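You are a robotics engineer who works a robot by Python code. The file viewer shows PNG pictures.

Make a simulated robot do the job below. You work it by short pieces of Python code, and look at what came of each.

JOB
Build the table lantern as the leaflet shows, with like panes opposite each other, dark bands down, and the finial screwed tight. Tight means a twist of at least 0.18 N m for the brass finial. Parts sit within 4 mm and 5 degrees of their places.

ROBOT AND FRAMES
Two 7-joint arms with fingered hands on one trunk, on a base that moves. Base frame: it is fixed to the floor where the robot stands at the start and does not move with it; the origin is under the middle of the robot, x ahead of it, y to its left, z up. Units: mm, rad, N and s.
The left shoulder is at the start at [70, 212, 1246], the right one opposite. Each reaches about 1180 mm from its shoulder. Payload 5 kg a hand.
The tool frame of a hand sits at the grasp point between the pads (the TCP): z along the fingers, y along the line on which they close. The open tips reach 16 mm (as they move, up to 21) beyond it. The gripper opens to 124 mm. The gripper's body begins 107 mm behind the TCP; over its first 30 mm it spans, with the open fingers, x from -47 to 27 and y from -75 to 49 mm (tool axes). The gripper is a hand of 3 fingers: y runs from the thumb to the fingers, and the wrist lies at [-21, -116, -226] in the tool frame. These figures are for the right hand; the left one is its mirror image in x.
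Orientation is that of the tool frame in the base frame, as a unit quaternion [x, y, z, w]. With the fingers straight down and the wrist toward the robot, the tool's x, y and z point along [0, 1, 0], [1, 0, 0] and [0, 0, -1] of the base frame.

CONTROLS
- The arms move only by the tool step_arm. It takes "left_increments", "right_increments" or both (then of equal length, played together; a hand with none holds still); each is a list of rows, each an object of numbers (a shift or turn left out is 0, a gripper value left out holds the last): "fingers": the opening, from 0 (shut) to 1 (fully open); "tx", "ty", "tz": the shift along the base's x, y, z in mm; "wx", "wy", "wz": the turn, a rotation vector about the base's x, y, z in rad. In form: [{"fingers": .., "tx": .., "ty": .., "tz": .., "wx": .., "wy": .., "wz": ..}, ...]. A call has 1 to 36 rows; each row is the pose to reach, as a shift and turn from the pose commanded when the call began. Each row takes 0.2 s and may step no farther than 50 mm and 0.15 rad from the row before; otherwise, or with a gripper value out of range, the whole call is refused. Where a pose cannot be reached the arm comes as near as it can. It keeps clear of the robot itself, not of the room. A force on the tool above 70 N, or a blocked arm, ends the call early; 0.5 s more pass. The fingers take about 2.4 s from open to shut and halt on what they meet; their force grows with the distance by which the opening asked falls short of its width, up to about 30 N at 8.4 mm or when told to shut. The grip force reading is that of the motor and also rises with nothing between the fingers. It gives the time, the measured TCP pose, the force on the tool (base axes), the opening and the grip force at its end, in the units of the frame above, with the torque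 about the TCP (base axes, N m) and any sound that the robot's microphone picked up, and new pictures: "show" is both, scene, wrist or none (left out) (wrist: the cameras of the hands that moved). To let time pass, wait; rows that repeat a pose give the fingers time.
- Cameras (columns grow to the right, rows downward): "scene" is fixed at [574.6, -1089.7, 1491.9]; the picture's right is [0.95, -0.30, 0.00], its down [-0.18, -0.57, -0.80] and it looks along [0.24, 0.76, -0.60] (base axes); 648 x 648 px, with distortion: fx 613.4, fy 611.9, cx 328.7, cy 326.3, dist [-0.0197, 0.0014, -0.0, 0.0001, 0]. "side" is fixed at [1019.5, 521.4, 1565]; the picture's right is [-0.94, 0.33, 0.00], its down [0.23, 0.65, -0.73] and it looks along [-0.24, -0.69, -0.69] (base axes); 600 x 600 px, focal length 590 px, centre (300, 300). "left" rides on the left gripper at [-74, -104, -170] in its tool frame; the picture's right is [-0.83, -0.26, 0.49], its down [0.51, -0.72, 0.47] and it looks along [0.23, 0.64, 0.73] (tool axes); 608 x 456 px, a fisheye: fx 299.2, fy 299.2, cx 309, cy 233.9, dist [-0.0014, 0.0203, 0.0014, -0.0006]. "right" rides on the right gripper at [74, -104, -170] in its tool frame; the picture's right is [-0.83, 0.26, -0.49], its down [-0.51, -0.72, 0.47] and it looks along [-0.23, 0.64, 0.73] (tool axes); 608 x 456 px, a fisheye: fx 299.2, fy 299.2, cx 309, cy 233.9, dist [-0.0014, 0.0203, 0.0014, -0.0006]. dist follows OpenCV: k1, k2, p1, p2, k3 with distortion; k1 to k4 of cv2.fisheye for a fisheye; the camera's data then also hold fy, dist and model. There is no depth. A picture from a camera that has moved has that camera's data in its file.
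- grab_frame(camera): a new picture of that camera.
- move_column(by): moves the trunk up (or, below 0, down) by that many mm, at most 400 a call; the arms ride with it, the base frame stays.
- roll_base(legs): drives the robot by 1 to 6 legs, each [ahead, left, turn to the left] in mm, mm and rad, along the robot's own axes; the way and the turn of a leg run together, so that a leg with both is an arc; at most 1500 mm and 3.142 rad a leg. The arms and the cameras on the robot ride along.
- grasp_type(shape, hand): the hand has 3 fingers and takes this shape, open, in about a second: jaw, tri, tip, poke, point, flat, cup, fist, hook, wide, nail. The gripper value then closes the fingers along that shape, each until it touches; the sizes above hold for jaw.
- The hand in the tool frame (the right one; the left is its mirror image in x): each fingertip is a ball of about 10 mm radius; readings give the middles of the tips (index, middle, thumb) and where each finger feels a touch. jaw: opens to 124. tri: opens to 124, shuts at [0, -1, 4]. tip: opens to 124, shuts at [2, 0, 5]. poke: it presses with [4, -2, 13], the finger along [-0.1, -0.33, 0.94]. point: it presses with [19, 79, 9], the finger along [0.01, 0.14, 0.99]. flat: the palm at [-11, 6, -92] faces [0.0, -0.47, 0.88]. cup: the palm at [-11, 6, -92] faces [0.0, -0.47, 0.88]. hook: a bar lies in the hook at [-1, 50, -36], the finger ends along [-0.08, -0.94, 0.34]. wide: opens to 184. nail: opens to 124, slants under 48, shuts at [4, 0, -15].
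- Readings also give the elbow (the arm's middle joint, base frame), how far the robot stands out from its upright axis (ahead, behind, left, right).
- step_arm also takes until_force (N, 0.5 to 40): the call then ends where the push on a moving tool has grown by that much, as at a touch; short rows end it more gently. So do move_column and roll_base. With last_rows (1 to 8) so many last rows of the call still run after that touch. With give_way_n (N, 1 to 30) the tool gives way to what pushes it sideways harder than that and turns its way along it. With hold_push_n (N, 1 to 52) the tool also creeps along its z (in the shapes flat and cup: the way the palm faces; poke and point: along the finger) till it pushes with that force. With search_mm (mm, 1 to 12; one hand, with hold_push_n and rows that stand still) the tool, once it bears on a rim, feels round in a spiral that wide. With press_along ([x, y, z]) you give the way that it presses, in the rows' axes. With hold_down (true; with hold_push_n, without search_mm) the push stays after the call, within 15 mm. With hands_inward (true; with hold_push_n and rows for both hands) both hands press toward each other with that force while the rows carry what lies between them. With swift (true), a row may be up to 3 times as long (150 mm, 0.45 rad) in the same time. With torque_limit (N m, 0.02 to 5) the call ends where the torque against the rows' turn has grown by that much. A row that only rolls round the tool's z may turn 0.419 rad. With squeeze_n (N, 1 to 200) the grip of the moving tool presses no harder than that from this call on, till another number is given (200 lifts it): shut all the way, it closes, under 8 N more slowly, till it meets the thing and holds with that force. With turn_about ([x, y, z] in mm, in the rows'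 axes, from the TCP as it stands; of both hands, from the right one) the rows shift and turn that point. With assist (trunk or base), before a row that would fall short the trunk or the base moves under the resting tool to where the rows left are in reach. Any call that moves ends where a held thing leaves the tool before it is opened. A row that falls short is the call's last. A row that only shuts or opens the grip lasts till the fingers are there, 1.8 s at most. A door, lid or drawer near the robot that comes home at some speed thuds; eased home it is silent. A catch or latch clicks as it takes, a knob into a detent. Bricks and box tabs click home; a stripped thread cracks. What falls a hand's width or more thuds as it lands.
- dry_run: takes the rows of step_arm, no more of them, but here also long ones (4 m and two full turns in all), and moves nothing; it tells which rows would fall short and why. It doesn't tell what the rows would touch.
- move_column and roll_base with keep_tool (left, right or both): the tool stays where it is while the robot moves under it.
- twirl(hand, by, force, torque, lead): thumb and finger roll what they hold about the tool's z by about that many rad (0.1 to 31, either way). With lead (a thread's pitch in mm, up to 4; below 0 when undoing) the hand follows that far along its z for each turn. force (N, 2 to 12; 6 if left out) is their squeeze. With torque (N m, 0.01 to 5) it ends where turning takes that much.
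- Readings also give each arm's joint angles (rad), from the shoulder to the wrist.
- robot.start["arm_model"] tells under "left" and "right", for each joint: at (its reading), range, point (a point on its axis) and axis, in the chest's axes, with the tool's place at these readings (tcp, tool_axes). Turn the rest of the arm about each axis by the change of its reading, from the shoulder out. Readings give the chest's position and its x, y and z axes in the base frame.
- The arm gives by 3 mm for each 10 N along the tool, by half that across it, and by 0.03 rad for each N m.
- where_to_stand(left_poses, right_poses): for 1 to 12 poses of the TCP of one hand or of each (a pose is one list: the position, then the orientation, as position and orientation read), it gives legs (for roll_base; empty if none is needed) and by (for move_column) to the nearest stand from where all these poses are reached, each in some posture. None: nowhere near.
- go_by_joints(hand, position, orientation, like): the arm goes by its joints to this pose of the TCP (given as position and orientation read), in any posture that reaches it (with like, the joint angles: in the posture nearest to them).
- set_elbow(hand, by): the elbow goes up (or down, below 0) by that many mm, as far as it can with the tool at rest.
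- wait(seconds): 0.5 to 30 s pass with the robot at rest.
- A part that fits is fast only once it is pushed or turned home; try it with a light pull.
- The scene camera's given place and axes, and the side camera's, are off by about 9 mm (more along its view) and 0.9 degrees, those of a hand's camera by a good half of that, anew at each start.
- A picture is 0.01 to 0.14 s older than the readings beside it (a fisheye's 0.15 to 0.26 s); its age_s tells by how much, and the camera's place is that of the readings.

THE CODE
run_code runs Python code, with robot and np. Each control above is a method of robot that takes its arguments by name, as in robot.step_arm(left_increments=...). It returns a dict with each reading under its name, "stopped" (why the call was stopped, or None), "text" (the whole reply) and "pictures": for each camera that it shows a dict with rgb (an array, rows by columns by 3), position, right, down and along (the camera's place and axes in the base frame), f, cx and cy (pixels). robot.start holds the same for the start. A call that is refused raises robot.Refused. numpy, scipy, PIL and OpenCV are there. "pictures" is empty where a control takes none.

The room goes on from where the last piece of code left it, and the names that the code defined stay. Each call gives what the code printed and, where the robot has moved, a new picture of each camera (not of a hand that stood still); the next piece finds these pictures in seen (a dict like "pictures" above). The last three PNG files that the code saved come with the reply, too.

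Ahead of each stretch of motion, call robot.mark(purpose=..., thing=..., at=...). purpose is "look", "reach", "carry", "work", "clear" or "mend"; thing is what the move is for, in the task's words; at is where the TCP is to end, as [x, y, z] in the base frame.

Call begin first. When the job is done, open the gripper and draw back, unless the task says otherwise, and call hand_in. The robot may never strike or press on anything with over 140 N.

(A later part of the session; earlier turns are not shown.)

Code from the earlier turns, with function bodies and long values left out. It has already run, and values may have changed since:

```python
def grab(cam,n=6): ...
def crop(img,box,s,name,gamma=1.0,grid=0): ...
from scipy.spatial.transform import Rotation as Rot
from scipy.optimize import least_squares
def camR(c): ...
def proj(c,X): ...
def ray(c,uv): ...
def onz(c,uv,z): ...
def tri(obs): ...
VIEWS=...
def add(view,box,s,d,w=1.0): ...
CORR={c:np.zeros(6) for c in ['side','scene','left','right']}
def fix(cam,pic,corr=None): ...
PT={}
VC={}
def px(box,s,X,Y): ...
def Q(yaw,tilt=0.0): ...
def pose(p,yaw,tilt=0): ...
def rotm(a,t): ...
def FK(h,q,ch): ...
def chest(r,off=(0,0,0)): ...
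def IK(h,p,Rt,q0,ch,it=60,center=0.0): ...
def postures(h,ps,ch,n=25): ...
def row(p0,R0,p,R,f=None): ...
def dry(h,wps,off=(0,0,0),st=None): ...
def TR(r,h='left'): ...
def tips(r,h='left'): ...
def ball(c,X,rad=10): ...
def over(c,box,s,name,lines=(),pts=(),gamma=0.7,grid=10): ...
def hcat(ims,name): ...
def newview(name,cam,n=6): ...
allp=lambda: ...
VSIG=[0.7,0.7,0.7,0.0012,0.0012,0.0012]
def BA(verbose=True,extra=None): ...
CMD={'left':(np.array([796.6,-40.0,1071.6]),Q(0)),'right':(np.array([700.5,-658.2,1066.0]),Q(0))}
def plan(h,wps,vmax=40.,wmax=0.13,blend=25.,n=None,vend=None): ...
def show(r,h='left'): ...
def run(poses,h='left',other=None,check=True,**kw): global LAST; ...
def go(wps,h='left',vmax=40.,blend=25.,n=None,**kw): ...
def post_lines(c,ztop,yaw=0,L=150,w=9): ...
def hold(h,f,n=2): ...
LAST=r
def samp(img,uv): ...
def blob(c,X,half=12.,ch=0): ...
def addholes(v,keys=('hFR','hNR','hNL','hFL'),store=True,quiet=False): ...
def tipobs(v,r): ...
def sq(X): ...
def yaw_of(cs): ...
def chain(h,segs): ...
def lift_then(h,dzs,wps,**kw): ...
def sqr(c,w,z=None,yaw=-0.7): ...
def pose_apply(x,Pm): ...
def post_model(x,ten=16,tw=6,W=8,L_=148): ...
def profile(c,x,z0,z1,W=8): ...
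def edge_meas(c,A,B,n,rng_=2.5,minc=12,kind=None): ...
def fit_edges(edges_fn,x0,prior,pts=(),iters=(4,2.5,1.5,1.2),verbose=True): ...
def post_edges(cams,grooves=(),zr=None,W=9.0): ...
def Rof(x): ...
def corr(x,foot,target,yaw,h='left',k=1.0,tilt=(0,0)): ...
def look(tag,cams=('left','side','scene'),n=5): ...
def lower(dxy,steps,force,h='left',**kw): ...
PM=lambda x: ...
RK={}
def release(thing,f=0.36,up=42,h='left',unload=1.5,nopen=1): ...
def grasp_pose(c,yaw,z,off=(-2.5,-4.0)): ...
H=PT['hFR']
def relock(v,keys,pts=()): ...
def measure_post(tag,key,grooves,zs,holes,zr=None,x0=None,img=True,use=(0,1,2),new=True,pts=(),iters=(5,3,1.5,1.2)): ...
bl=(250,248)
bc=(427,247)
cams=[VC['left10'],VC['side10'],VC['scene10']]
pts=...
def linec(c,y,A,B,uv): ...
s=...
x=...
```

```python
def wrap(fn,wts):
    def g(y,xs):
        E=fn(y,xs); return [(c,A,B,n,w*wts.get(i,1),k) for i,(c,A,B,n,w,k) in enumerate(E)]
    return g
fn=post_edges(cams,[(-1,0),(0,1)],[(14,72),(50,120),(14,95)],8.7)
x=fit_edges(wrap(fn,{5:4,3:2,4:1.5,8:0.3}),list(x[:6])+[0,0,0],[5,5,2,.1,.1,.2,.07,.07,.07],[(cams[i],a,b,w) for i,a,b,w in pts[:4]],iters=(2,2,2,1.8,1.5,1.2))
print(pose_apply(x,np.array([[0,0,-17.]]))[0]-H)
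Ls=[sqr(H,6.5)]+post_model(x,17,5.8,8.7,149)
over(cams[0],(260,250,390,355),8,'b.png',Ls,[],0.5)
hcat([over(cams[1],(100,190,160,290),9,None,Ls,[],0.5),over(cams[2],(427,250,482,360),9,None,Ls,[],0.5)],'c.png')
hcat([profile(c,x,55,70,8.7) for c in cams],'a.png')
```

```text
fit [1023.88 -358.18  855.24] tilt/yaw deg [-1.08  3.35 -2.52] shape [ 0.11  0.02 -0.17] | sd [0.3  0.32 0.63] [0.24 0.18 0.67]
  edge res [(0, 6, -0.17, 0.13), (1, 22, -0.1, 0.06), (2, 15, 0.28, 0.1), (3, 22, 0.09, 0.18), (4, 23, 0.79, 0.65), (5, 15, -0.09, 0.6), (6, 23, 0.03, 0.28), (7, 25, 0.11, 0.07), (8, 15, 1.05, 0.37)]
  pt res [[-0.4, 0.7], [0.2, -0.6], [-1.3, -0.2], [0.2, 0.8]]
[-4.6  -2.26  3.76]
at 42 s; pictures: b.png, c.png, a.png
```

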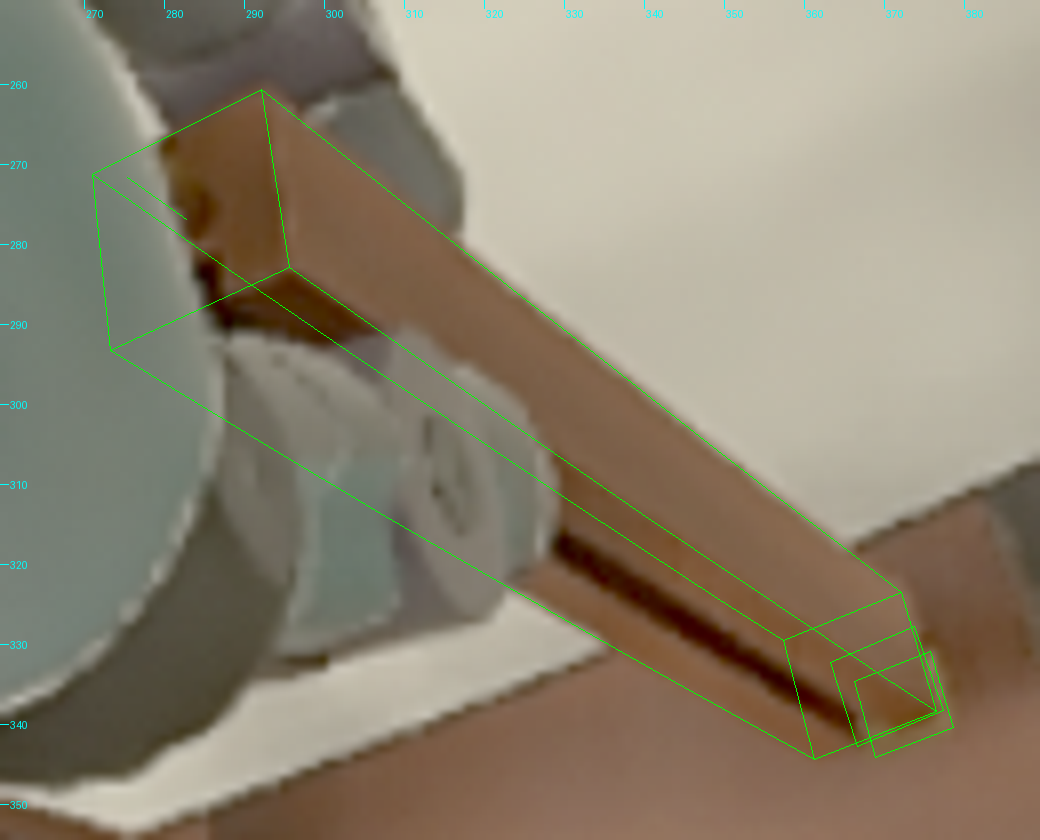

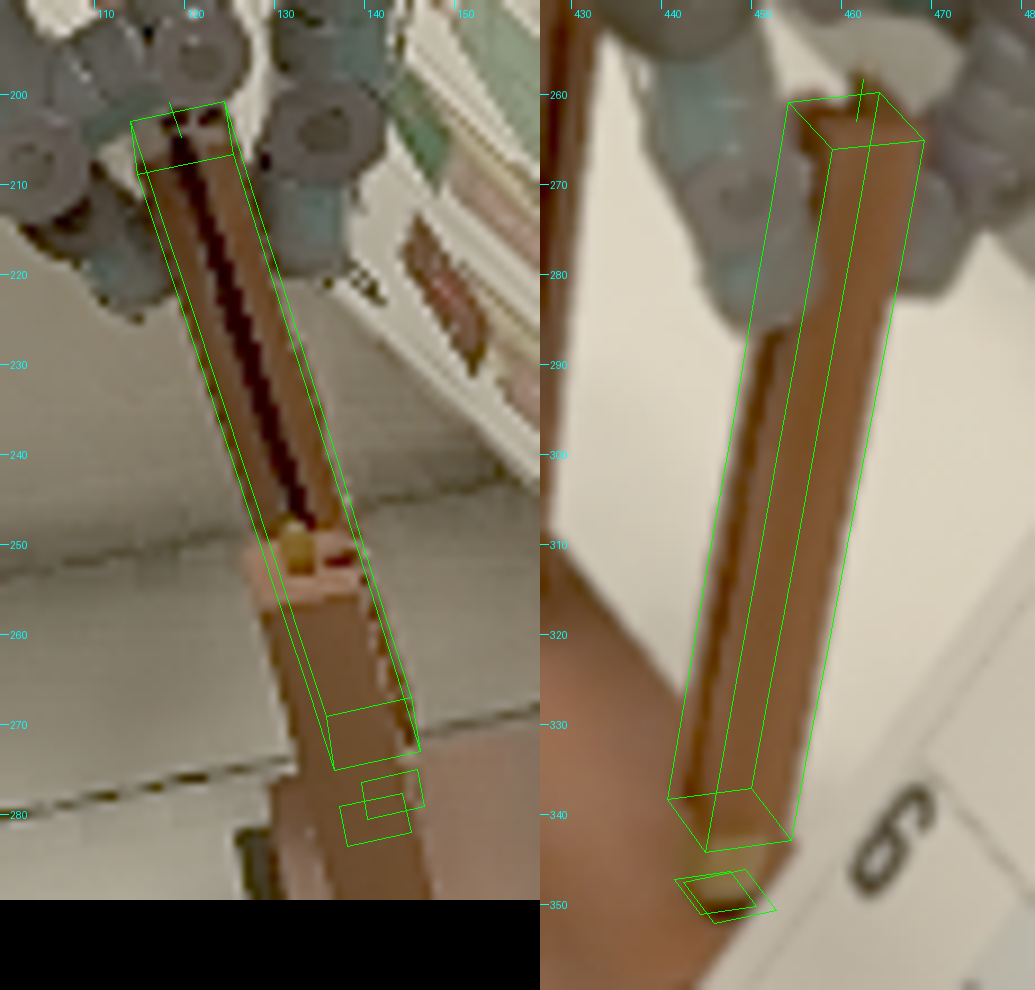

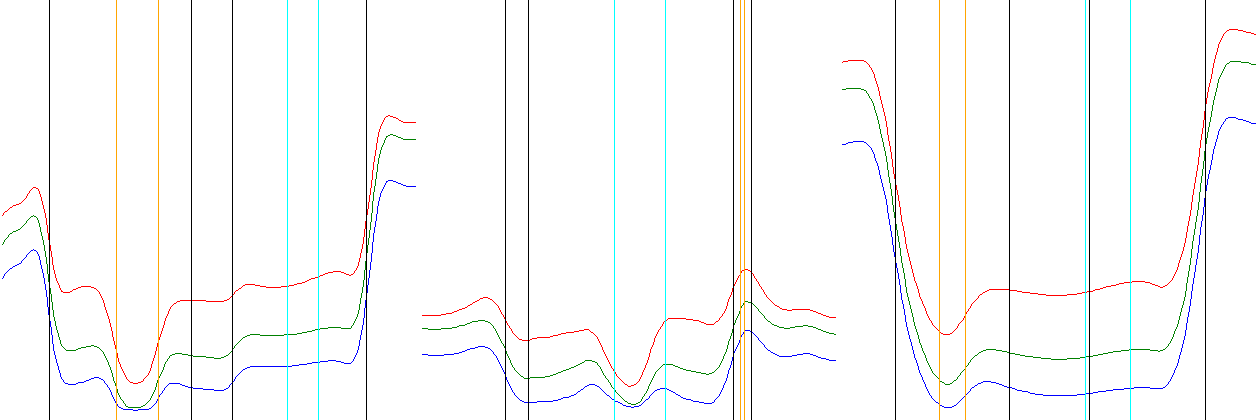

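```python
x[5]=np.radians(-1.8)
p,R=corr(x,[0,0,-17],[H[0],H[1],H[2]+3.5],-0.8)
r=go([(p,R)],n=3)
look('11')
cams=[relock('left11',('hNR','hC')),VC['side11'],VC['scene11']]
fn=post_edges(cams,[(-1,0),(0,1)],[(14,72),(68,120),(14,95)],8.7)
x=fit_edges(wrap(fn,{5:2,8:0.3}),[H[0],H[1],H[2]+20.5,0,0,-0.014,0,0,0],[5,5,1,.1,.1,.2,.07,.07,.07],[(cams[i],a,b,w) for i,a,b,w in pts[:2]],iters=(2,2,1.5,1.2))
print(pose_apply(x,np.array([[0,0,-17.]]))[0]-H)
Ls=[sqr(H,6.5)]+post_model(x,17,5.8,8.7,149)
over(cams[0],(260,250,390,355),8,'b.png',Ls,[],0.5)
hcat([over(cams[1],(100,190,160,290),9,None,Ls,[],0.5),over(cams[2],(427,250,482,360),9,None,Ls,[],0.5)],'c.png')
hcat([over(cams[0],(345,315,390,355),14,None,[],[],0.5),over(cams[2],(430,330,465,360),18,None,[],[],0.5)],'a.png')
```

```text
foot now [1022.89 -358.5   838.27] -> shift [ 4.6   2.26 -0.26] turn [ 1.11 -3.34  1.  ]
t 43.1 stopped: None | pos [1026.  -356.5  979.7] cmd [1027.15 -355.71  982.  ] rot err [ 0.02 -0.28 -0.04] 
   F [-0.2, 0.2, -0.9] T [-0.02, -0.01, -0.01] open 10.1 grip 19.7 tips [[-4.2, 13.5, 4.8], [13.5, -3.1, -71.4], [-1.0, -15.1, 2.8]] q [1.775, 0.021, -1.272, 1.216, 0.567, -1.47, 1.15] elbow [677.7, 34.6, 1135.7]
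   >> left_touch: [[-2.5, 8.3, 5.1], -, [-1.5, -9.8, 3.4]]
   >> left joints allow a turn about the tool's z of: [1.92, -1.222]
relock [-0.63  0.87 -1.02] [-0.   -0.06  0.05] res [-0.33  0.1   0.35 -0.06]
fit [1025.41 -357.22  856.04] tilt/yaw deg [-0.09  0.29 -2.52] shape [ 0.   -0.01 -0.14] | sd [0.37 0.33 0.64] [0.24 0.25 0.64]
  edge res [(0, 11, -0.14, 0.12), (1, 25, -0.04, 0.08), (2, 15, 0.08, 0.17), (3, 24, 0.1, 0.08), (4, 21, 0.28, 0.5), (5, 15, -0.1, 0.12), (6, 24, 0.11, 0.32), (7, 25, 0.19, 0.1), (8, 15, 1.0, 0.36)]
  pt res [[-0.2, 0.9], [0.1, -0.1]]
[-2.16 -1.    4.52]
at 43 s; pictures: scene, left, side, b.png, c.png, a.png
```

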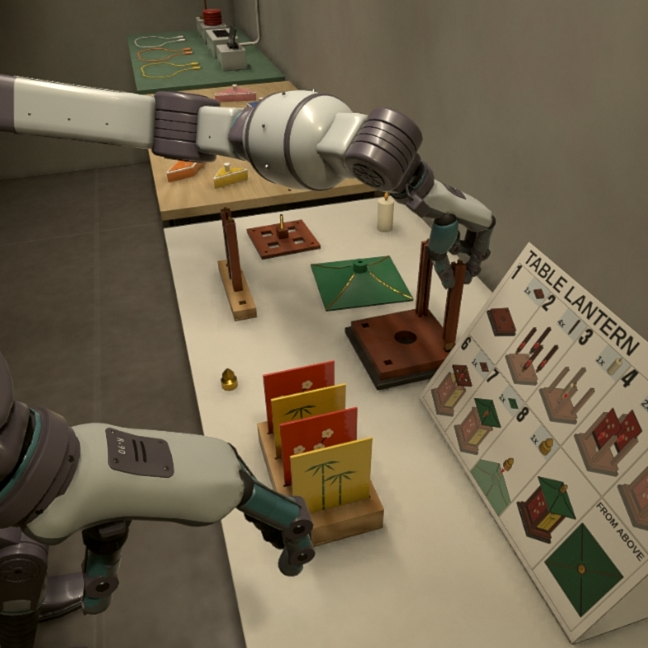

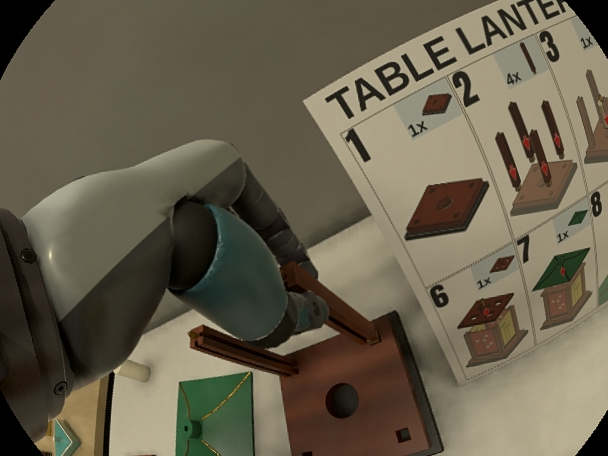

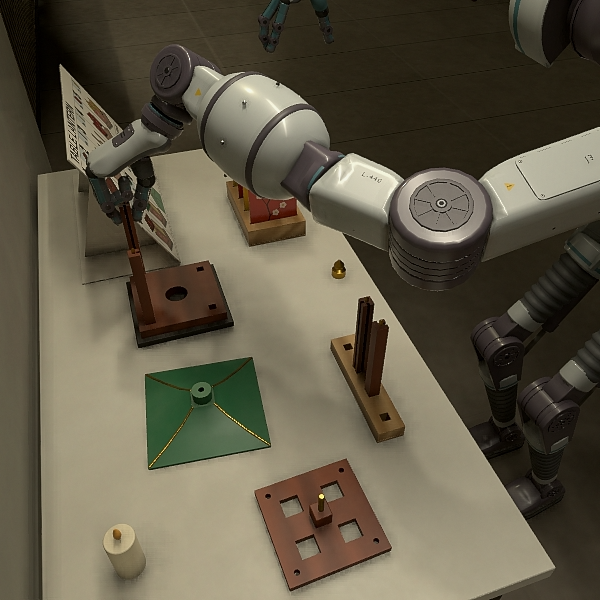

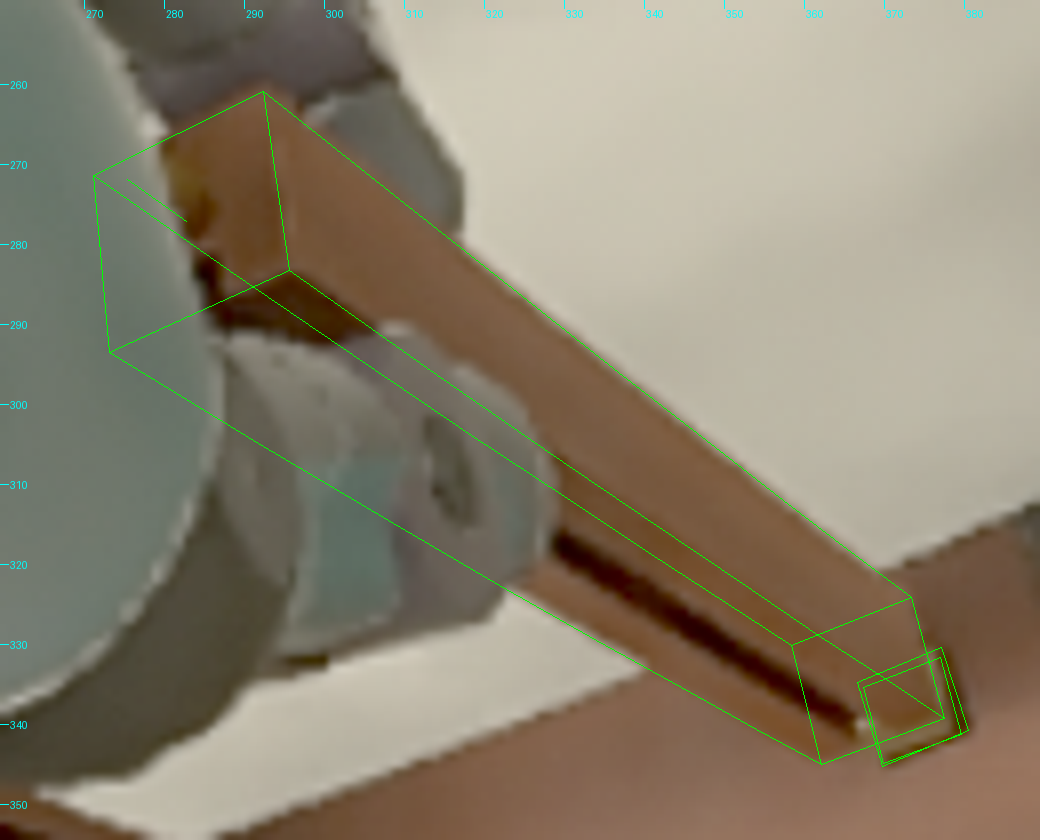

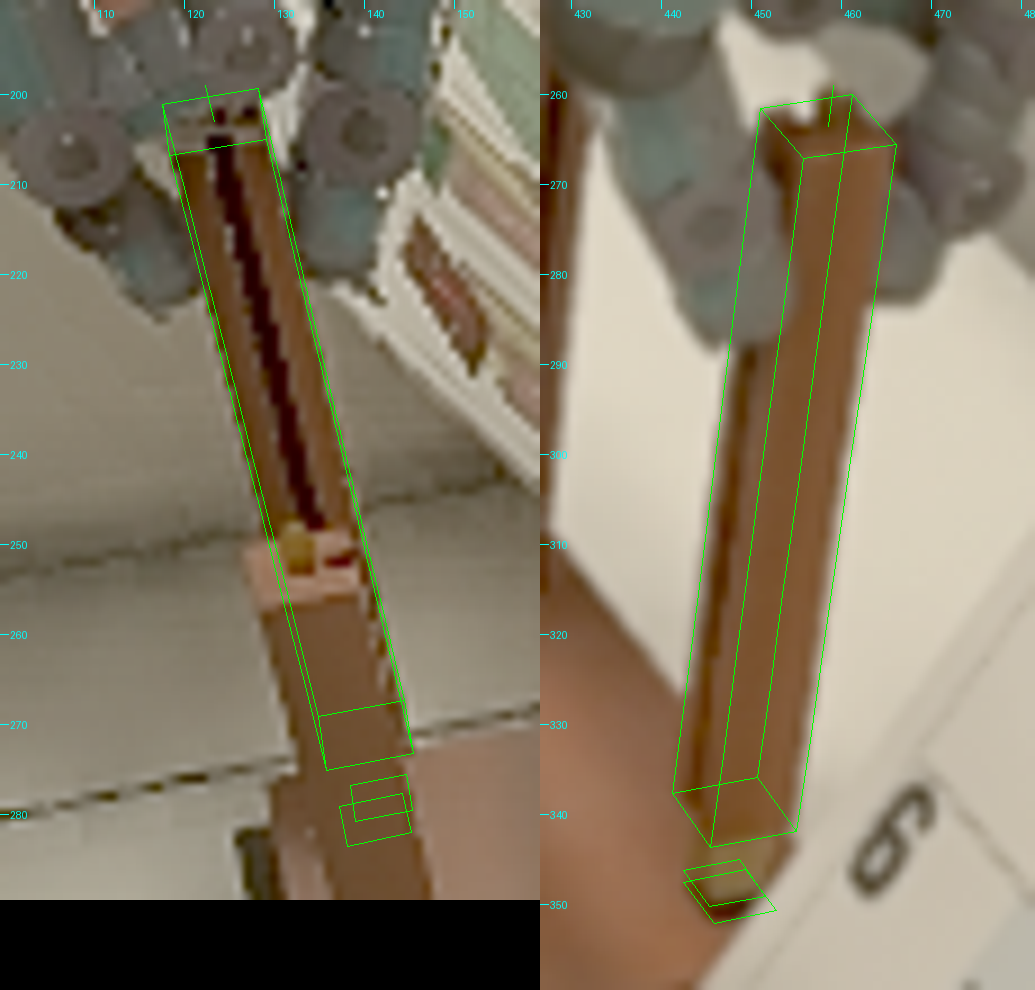

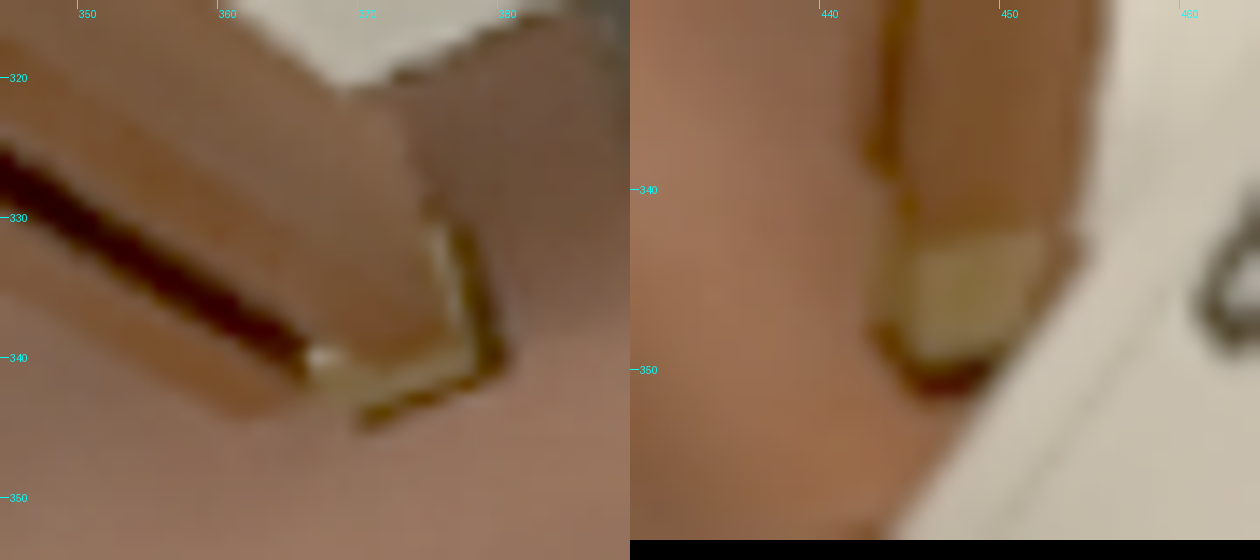

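```python
p,R=CMD['left']; CMD_before=(p.copy(),R)
R2=Rot.from_euler('z',0.8,degrees=True)*R
z0=TR(LAST)[0][2]
r=run([(p+[1.7,0.7,-d],R2,0.0) for d in [0,1,3,5,7,9,12,15,18,20,22,24,26]],until_force=6)
print(z0-TR(r)[0][2])
```

```text
t 45.2 stopped: stopped in row 8 (left hand): the force on the tool changed by as much as was asked; the commanded pose now lies on the row's line, as far along as the tool got | pos [1028.  -355.9  975.7] cmd [1028.  -355.9  975.7] rot err [0. 0. 0.] 
   F [0.2, 0.9, 1.6] T [-0.03, 0.01, 0.03] open 10.0 grip 20.1 tips [[-4.9, 14.2, 5.4], [13.5, -3.1, -71.4], [-1.0, -15.1, 2.8]] q [1.77, 0.016, -1.269, 1.204, 0.557, -1.471, 1.155] elbow [677.1, 32.5, 1133.6]
   >> left_touch: [[-4.7, 7.4, 4.8], -, [-1.2, -10.6, 2.8]]
   >> left joints allow a turn about the tool's z of: [1.92, -1.047]
   >> stopped in row 8 (left hand): the force on the tool changed by as much as was asked; the commanded pose now lies on the row's line, as far along as the tool got
4.0
at 45 s; pictures: scene, left, side
```

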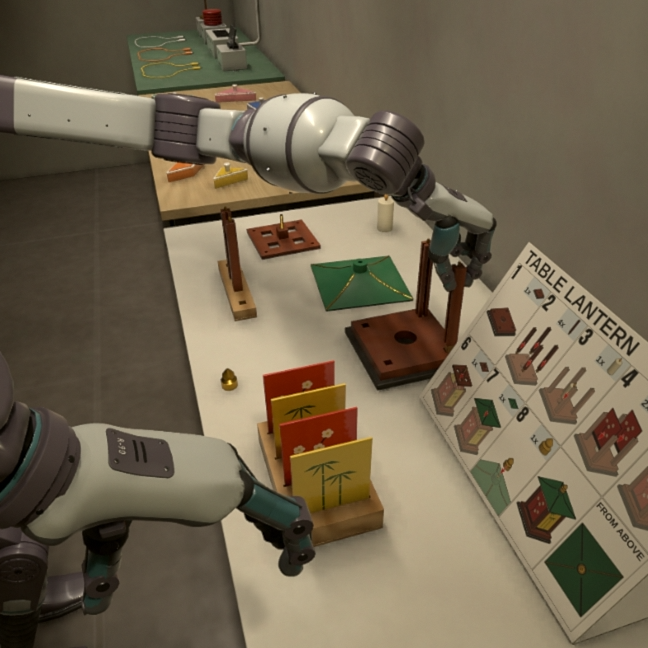

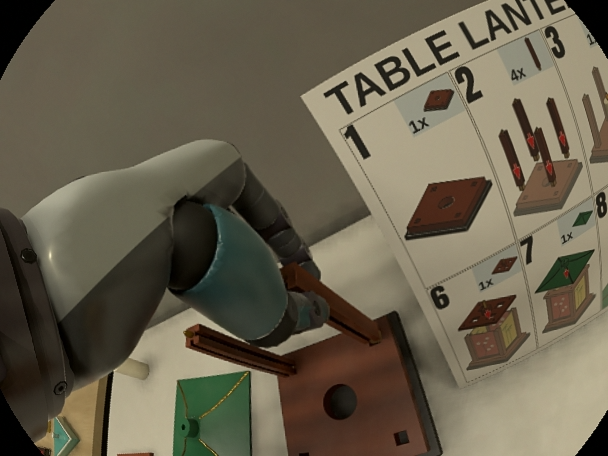

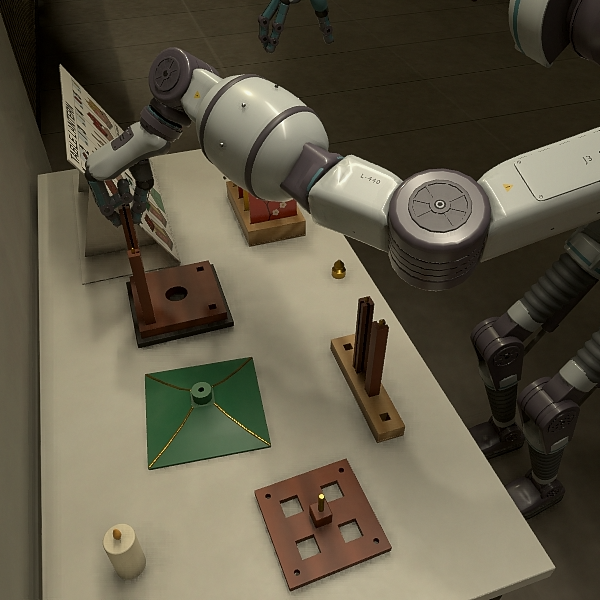

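```python
look('12',n=8)
cams=[relock('left12',('hNR','hC')),VC['side12'],VC['scene12']]
fn=post_edges(cams,[(-1,0),(0,1)],[(14,72),(72,120),(14,95)],8.7)
x=fit_edges(wrap(fn,{5:2,8:0.3}),[H[0],H[1],H[2]+17,0,0,-0.014,0,0,0],[5,5,1,.1,.1,.2,.07,.07,.07],[(cams[i],a,b,w) for i,a,b,w in pts[:2]],iters=(2,2,1.5,1.2))
print(pose_apply(x,np.array([[0,0,-17.]]))[0]-H)
Ls=[sqr(H,6.5)]+post_model(x,17,5.8,8.7,149)
over(cams[0],(260,250,390,355),8,'b.png',Ls,[],0.5)
hcat([over(cams[0],(350,320,390,355),16,None,[],[],0.5),over(cams[2],(432,332,462,360),20,None,[],[],0.5)],'a.png')
hcat([over(cams[0],(350,320,390,355),16,None,Ls,[],0.5),over(cams[2],(432,332,462,360),20,None,Ls,[],0.5)],'c.png')
for v in ('left5','left6','left7'):
    for k in ('hFR','hNR','hNL'): print(v,k,blob(VC[v],PT[k])-PT[k])
```

```text
relock [ 0.93 -0.42 -0.95] [0.05 0.03 0.06] res [-0.21  0.04  0.26 -0.08]
fit [1027.23 -359.82  852.32] tilt/yaw deg [-1.07  0.12 -3.91] shape [ 0.02  0.01 -0.21] | sd [0.4  0.37 0.63] [0.25 0.25 0.71]
  edge res [(0, 15, -0.08, 0.11), (1, 25, -0.08, 0.08), (2, 15, 0.27, 0.08), (3, 24, 0.11, 0.1), (4, 16, 0.26, 0.33), (5, 15, -0.12, 0.06), (6, 24, 0.06, 0.3), (7, 25, 0.13, 0.12), (8, 15, 0.85, 0.26)]
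  pt res [[0.1, 0.5], [-0.4, 0.1]]
[-0.29 -3.89  0.81]
left5 hFR [0.05 0.13 0.  ]
left5 hNR [-0.11 -0.09  0.  ]
left5 hNL [-0.07  0.15  0.  ]
left6 hFR [0.15 0.26 0.  ]
left6 hNR [ 0.09 -0.27  0.  ]
left6 hNL [-0.21  0.08  0.  ]
left7 hFR [ 0.02 -0.04  0.  ]
left7 hNR [-0.12 -0.16  0.  ]
left7 hNL [0.06 0.17 0.  ]
at 45 s; pictures: b.png, a.png, c.png
```

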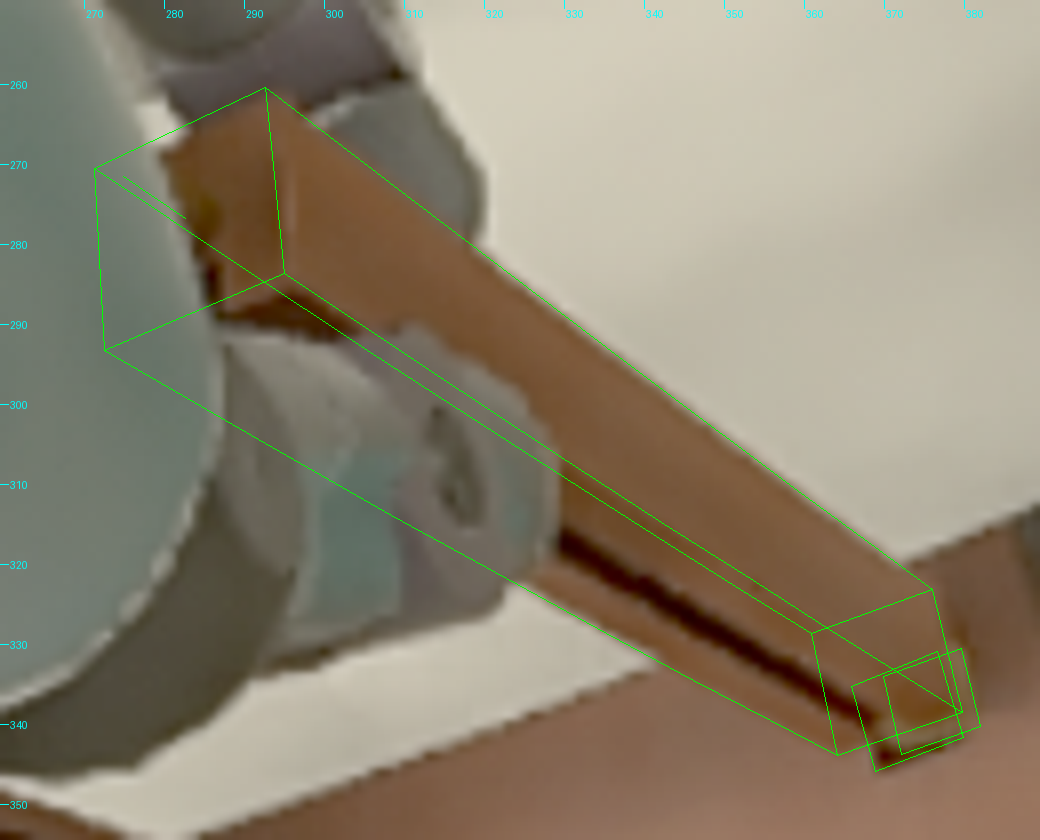

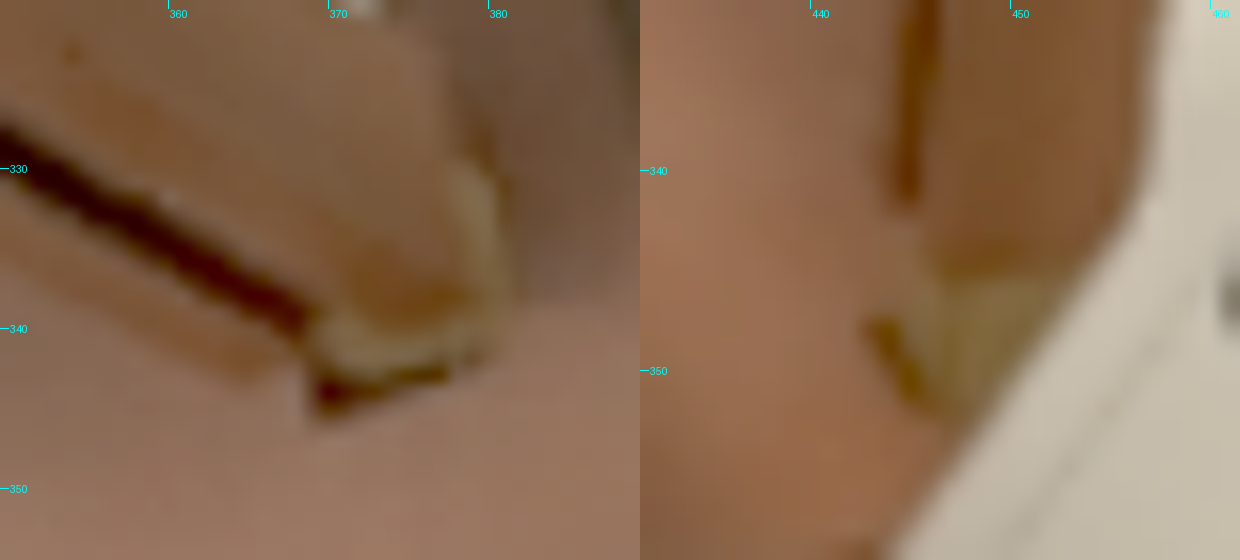

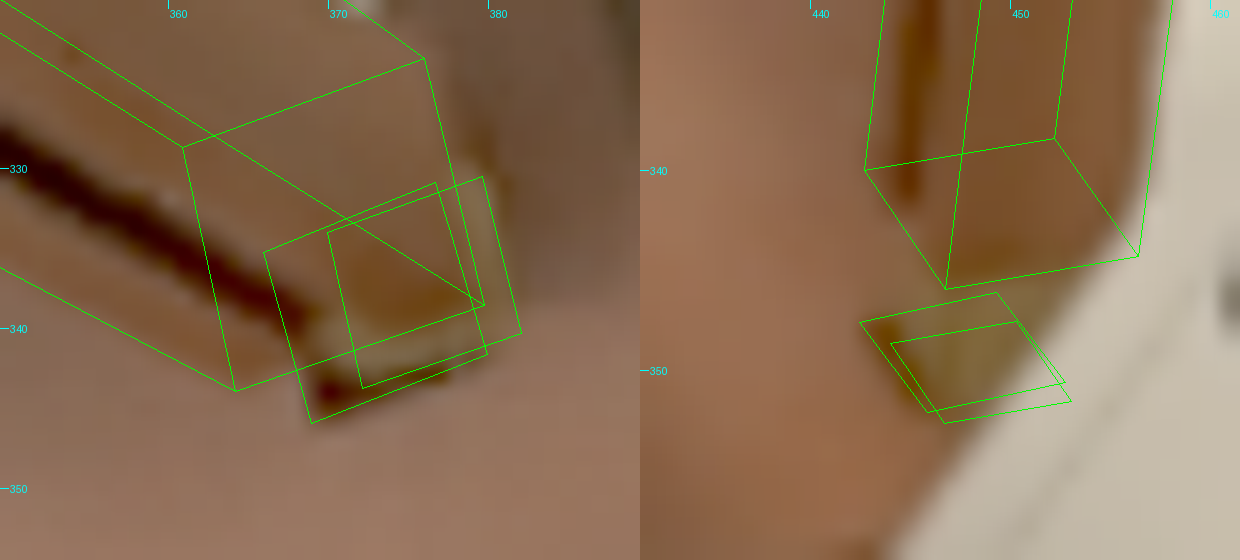

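```python
robot.mark(purpose='mend',thing='second post',at=[1028,-355.5,960])
xx=x.copy(); xx[0]+=0.3; xx[1]+=0.9; xx[2]=H[2]+17
p,R=corr(xx,[0,0,-17],[H[0],H[1],H[2]+3.0],-1.2)
p0,R0=CMD['left']
r=run([(p0+[0,0,2.5],R0,0.0),(p,R,0.0),(p,R,0.0)])
def foot_view(tag,key,grooves,x0,holes,zr,toppts=(),wts={},use=(0,1,2),new=True,iters=(2,2,1.5,1.2)):
    if new: look(tag,n=8)
    allc=[relock('left'+tag,holes),VC['side'+tag],VC['scene'+tag]]; H=PT[key]
    cams=[allc[i] for i in use]
    fn=post_edges(cams,grooves,[zr[i] for i in use],8.7)
    x=fit_edges(wrap(fn,wts),list(x0[:6])+[0]*len(cams),[5,5,0.5,.1,.1,.2]+[.07]*len(cams),[(allc[i],a,b,w) for i,a,b,w in toppts],iters=iters)
    print('tenon - socket',pose_apply(x,np.array([[0,0,-17.]]))[0]-H)
    Ls=[sqr(H,6.5)]+post_model(x,17,5.8,8.7,149)
    def bx(c,m):
        u=proj(c,H+[0,0,6])[0].astype(int); return (u[0]-m,u[1]-m,u[0]+m,u[1]+m)
    ms=(16,10,10); 
    hcat([over(c,bx(c,m),224/m,None,[],[],0.5,5) for c,m in zip(allc,ms)],'a.png')
    hcat([over(c,bx(c,m),224/m,None,Ls,[],0.5,5) for c,m in zip(allc,ms)],'b.png')
    def bb(c,mx,my):
        u=proj(c,np.vstack(Ls)); return (int(u[:,0].min()-mx),int(u[:,1].min()-my),int(u[:,0].max()+mx),int(u[:,1].max()+my))
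    hcat([over(allc[0],bb(allc[0],4,10),6,None,Ls,[],0.5),over(allc[1],bb(allc[1],7,5),7,None,Ls,[],0.5),over(allc[2],bb(allc[2],7,5),7,None,Ls,[],0.5)],'c.png')
    return x
x=foot_view('13','hFR',[(-1,0),(0,1)],[H[0],H[1],H[2]+20,0,0,-0.02],('hNR','hC'),[(14,72),(72,120),(14,95)],wts={5:2,8:0.3})
```

```text
foot now [1027.5  -359.23  834.52] -> shift [-0.01  2.99  3.  ] turn [ 1.07 -0.09  2.71]
t 46.0 stopped: None | pos [1027.6 -354.6  977.4] cmd [1027.66 -355.52  978.74] rot err [-0.09 -0.15  0.08] 
   F [0.1, -0.1, 0.1] T [-0.01, -0.01, -0.02] open 10.0 grip 20.3 tips [[-4.9, 14.2, 5.4], [13.5, -3.1, -71.4], [-1.0, -15.1, 2.8]] q [1.775, 0.0, -1.274, 1.19, 0.536, -1.51, 1.19] elbow [677.7, 24.9, 1134.6]
   >> left_touch: [[-4.6, 7.0, 5.4], -, [-1.8, -10.9, 2.3]]
   >> left joints allow a turn about the tool's z of: [1.92, -1.047]
relock [-0.03  2.22 -0.82] [-0.06 -0.04  0.09] res [-0.49  0.14  0.47 -0.11]
fit [1027.65 -356.45  854.51] tilt/yaw deg [ 0.18 -0.48 -2.35] shape [-0.01  0.   -0.13] | sd [0.41 0.42 0.5 ] [0.32 0.26 0.73]
  edge res [(0, 13, -0.14, 0.13), (1, 25, -0.05, 0.08), (2, 15, 0.1, 0.07), (3, 24, 0.13, 0.12), (4, 20, 0.24, 0.53), (5, 15, -0.08, 0.07), (6, 23, 0.06, 0.2), (7, 25, 0.17, 0.1), (8, 15, 0.95, 0.29)]
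tenon - socket [ 0.31 -0.16  3.  ]
at 46 s; pictures: scene, side, a.png, b.png, c.png
```

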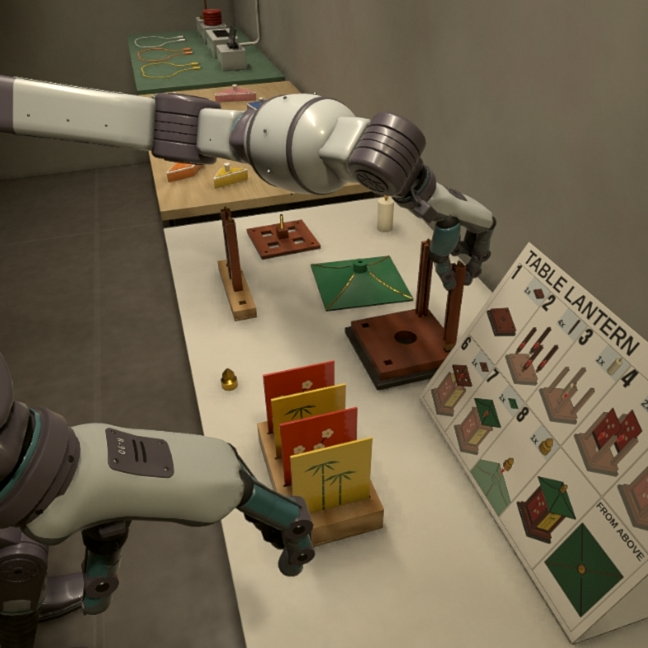

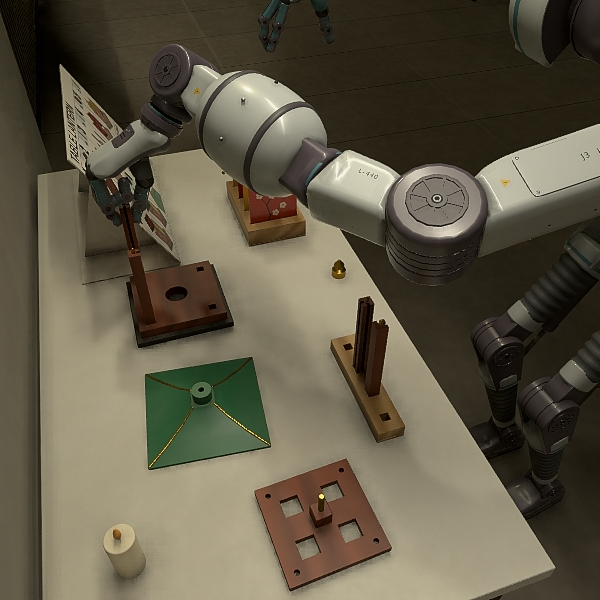

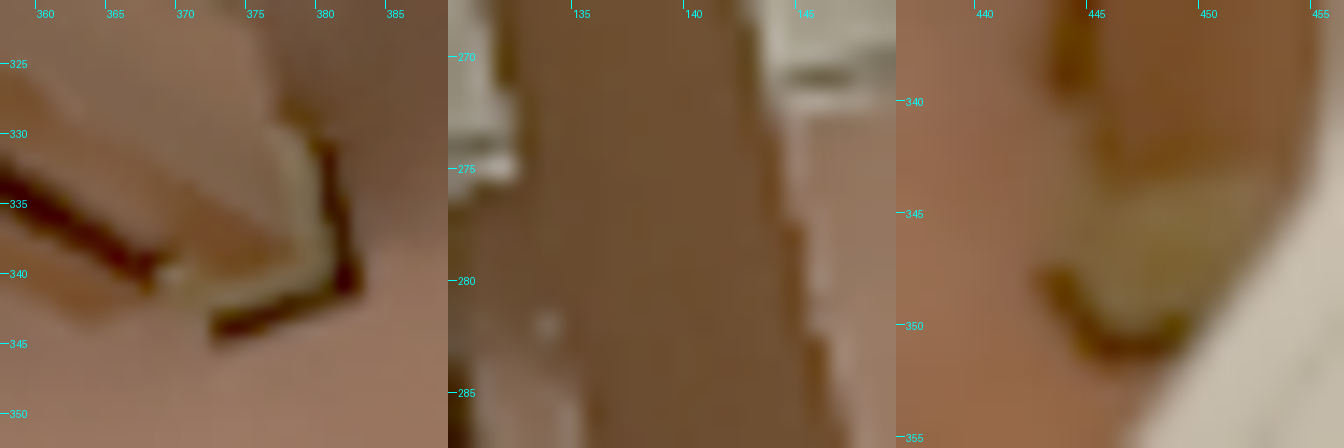

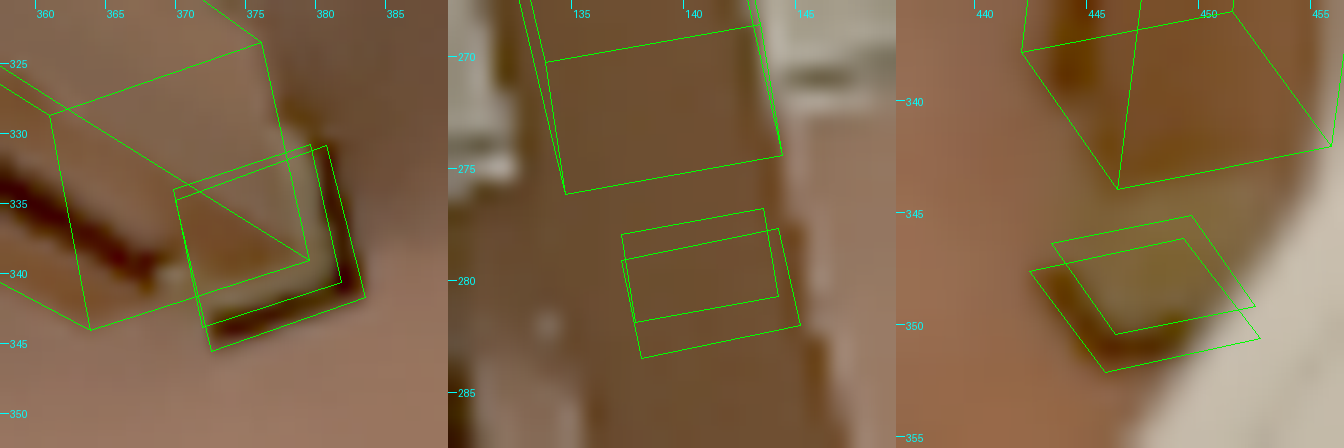

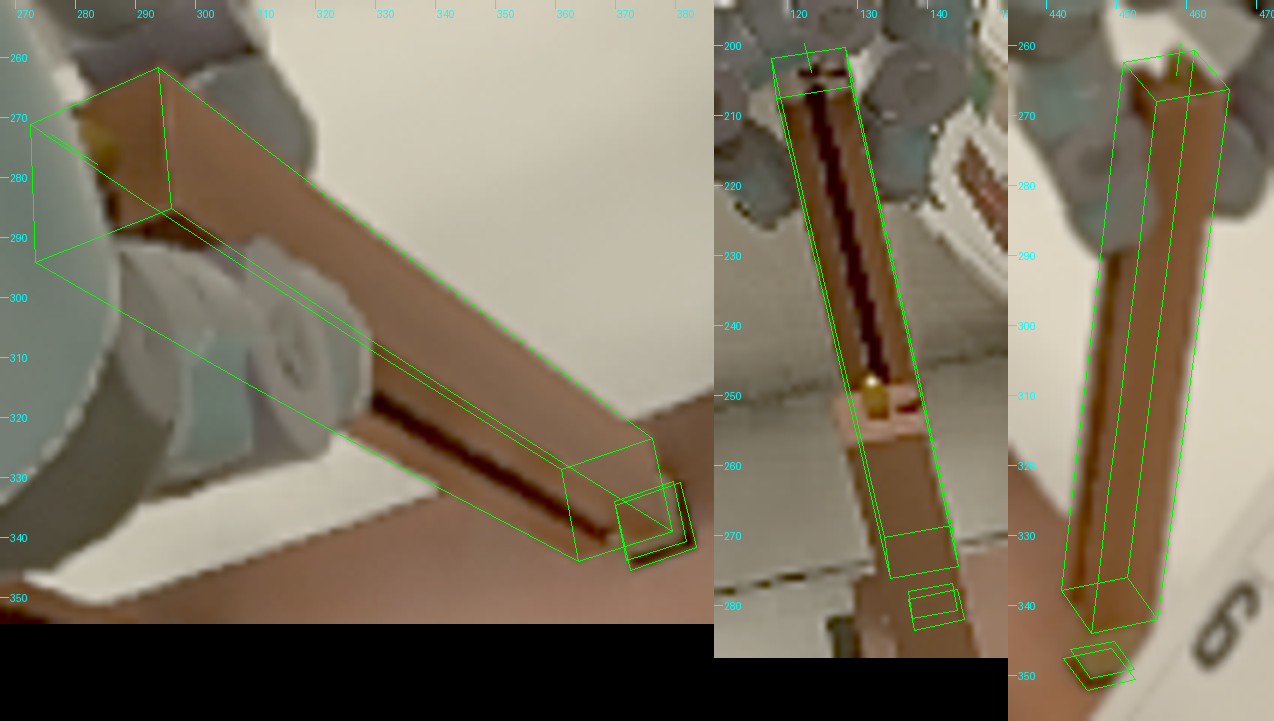

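```python
robot.mark(purpose='carry',thing='second post',at=[1027.3,-355.7,958])
r=lower((-0.35,-0.2),[0.8,1.8,2.8,3.8,5,7,10,13,16,18,20,22,24,25],5)
```

```text
t 49.2 stopped: stopped in row 13 (left hand): the force on the tool changed by as much as was asked; the commanded pose now lies on the row's line, as far along as the tool got | pos [1029.  -357.3  960. ] cmd [1029.  -357.3  960. ] rot err [0. 0. 0.] 
   F [-0.3, -0.9, 1.2] T [0.0, 0.04, -0.01] open 9.8 grip 20.1 tips [[-4.9, 14.2, 5.4], [13.5, -3.1, -71.4], [-3.9, -15.2, 3.3]] q [1.752, -0.003, -1.278, 1.18, 0.517, -1.491, 1.192] elbow [675.0, 21.1, 1121.8]
   >> left_touch: [[-5.3, 7.5, 5.5], -, [-3.2, -9.9, 3.5]]
   >> left joints allow a turn about the tool's z of: [1.92, -1.047]
   >> stopped in row 13 (left hand): the force on the tool changed by as much as was asked; the commanded pose now lies on the row's line, as far along as the tool got
went down 17.399999999999977
at 49 s; pictures: scene, left, side
```

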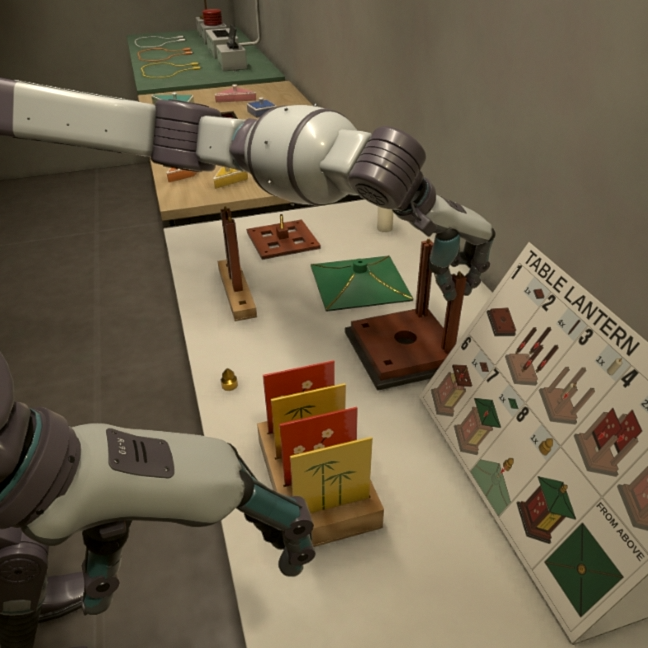

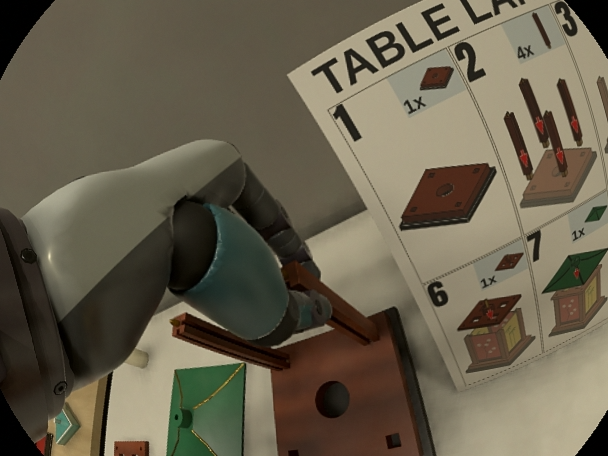

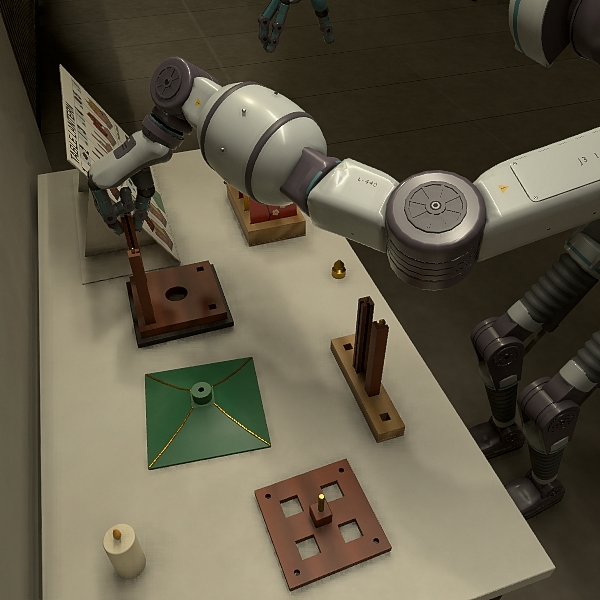

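```python
r=release('second post',up=60,unload=0.5)
g,R=grasp_pose(RK['P2'],3,951,(-2.2,-3.0))
robot.mark(purpose='reach',thing='third post',at=g.tolist())
a=plan('left',[([960,-310,1024],R,0.36),(g+[15,-14,72],R,0.36),(g+[0,0,45],R,0.36),(g,R,0.28)],blend=18,vmax=38)
a+=[(a[-1][0],a[-1][1],0.0)]*2
r=run(a,squeeze_n=22)
```

```text
t 52.2 stopped: None | pos [1027.3 -355.3 1018.6] cmd [1029.  -357.3 1020. ] rot err [0.16 0.01 0.01] 
   F [-0.1, -0.5, 0.3] T [-0.01, -0.02, -0.02] open 45.6 grip 0.0 tips [[0.1, 31.8, 4.6], [13.4, -4.3, -56.6], [0.1, -33.6, 3.3]] q [1.81, -0.009, -1.241, 1.194, 0.555, -1.552, 1.164] elbow [682.6, 19.5, 1155.0]
   >> left joints allow a turn about the tool's z of: [1.92, -1.047]
t 57.6 stopped: None | pos [728.6 -31.  949.7] cmd [729.39 -33.14 951.  ] rot err [0.32 0.17 0.24] 
   F [-0.4, 0.7, 0.7] T [0.0, 0.01, -0.01] open 13.4 grip 12.4 tips [[-3.7, 11.2, 4.0], [12.5, -4.8, -66.7], [1.2, -16.7, 1.7]] q [1.443, 0.857, -1.11, 2.372, 0.653, -1.71, 1.311] elbow [501.1, 399.8, 1072.5]
   >> left_mean force: [-0.27, 0.17, 0.3]
   >> left_touch: [[-3.0, 7.3, 0.9], -, [-1.0, -8.2, 2.3]]
   >> left joints allow a turn about the tool's z of: [4.363, -1.396]
at 58 s; pictures: scene, left, side
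```

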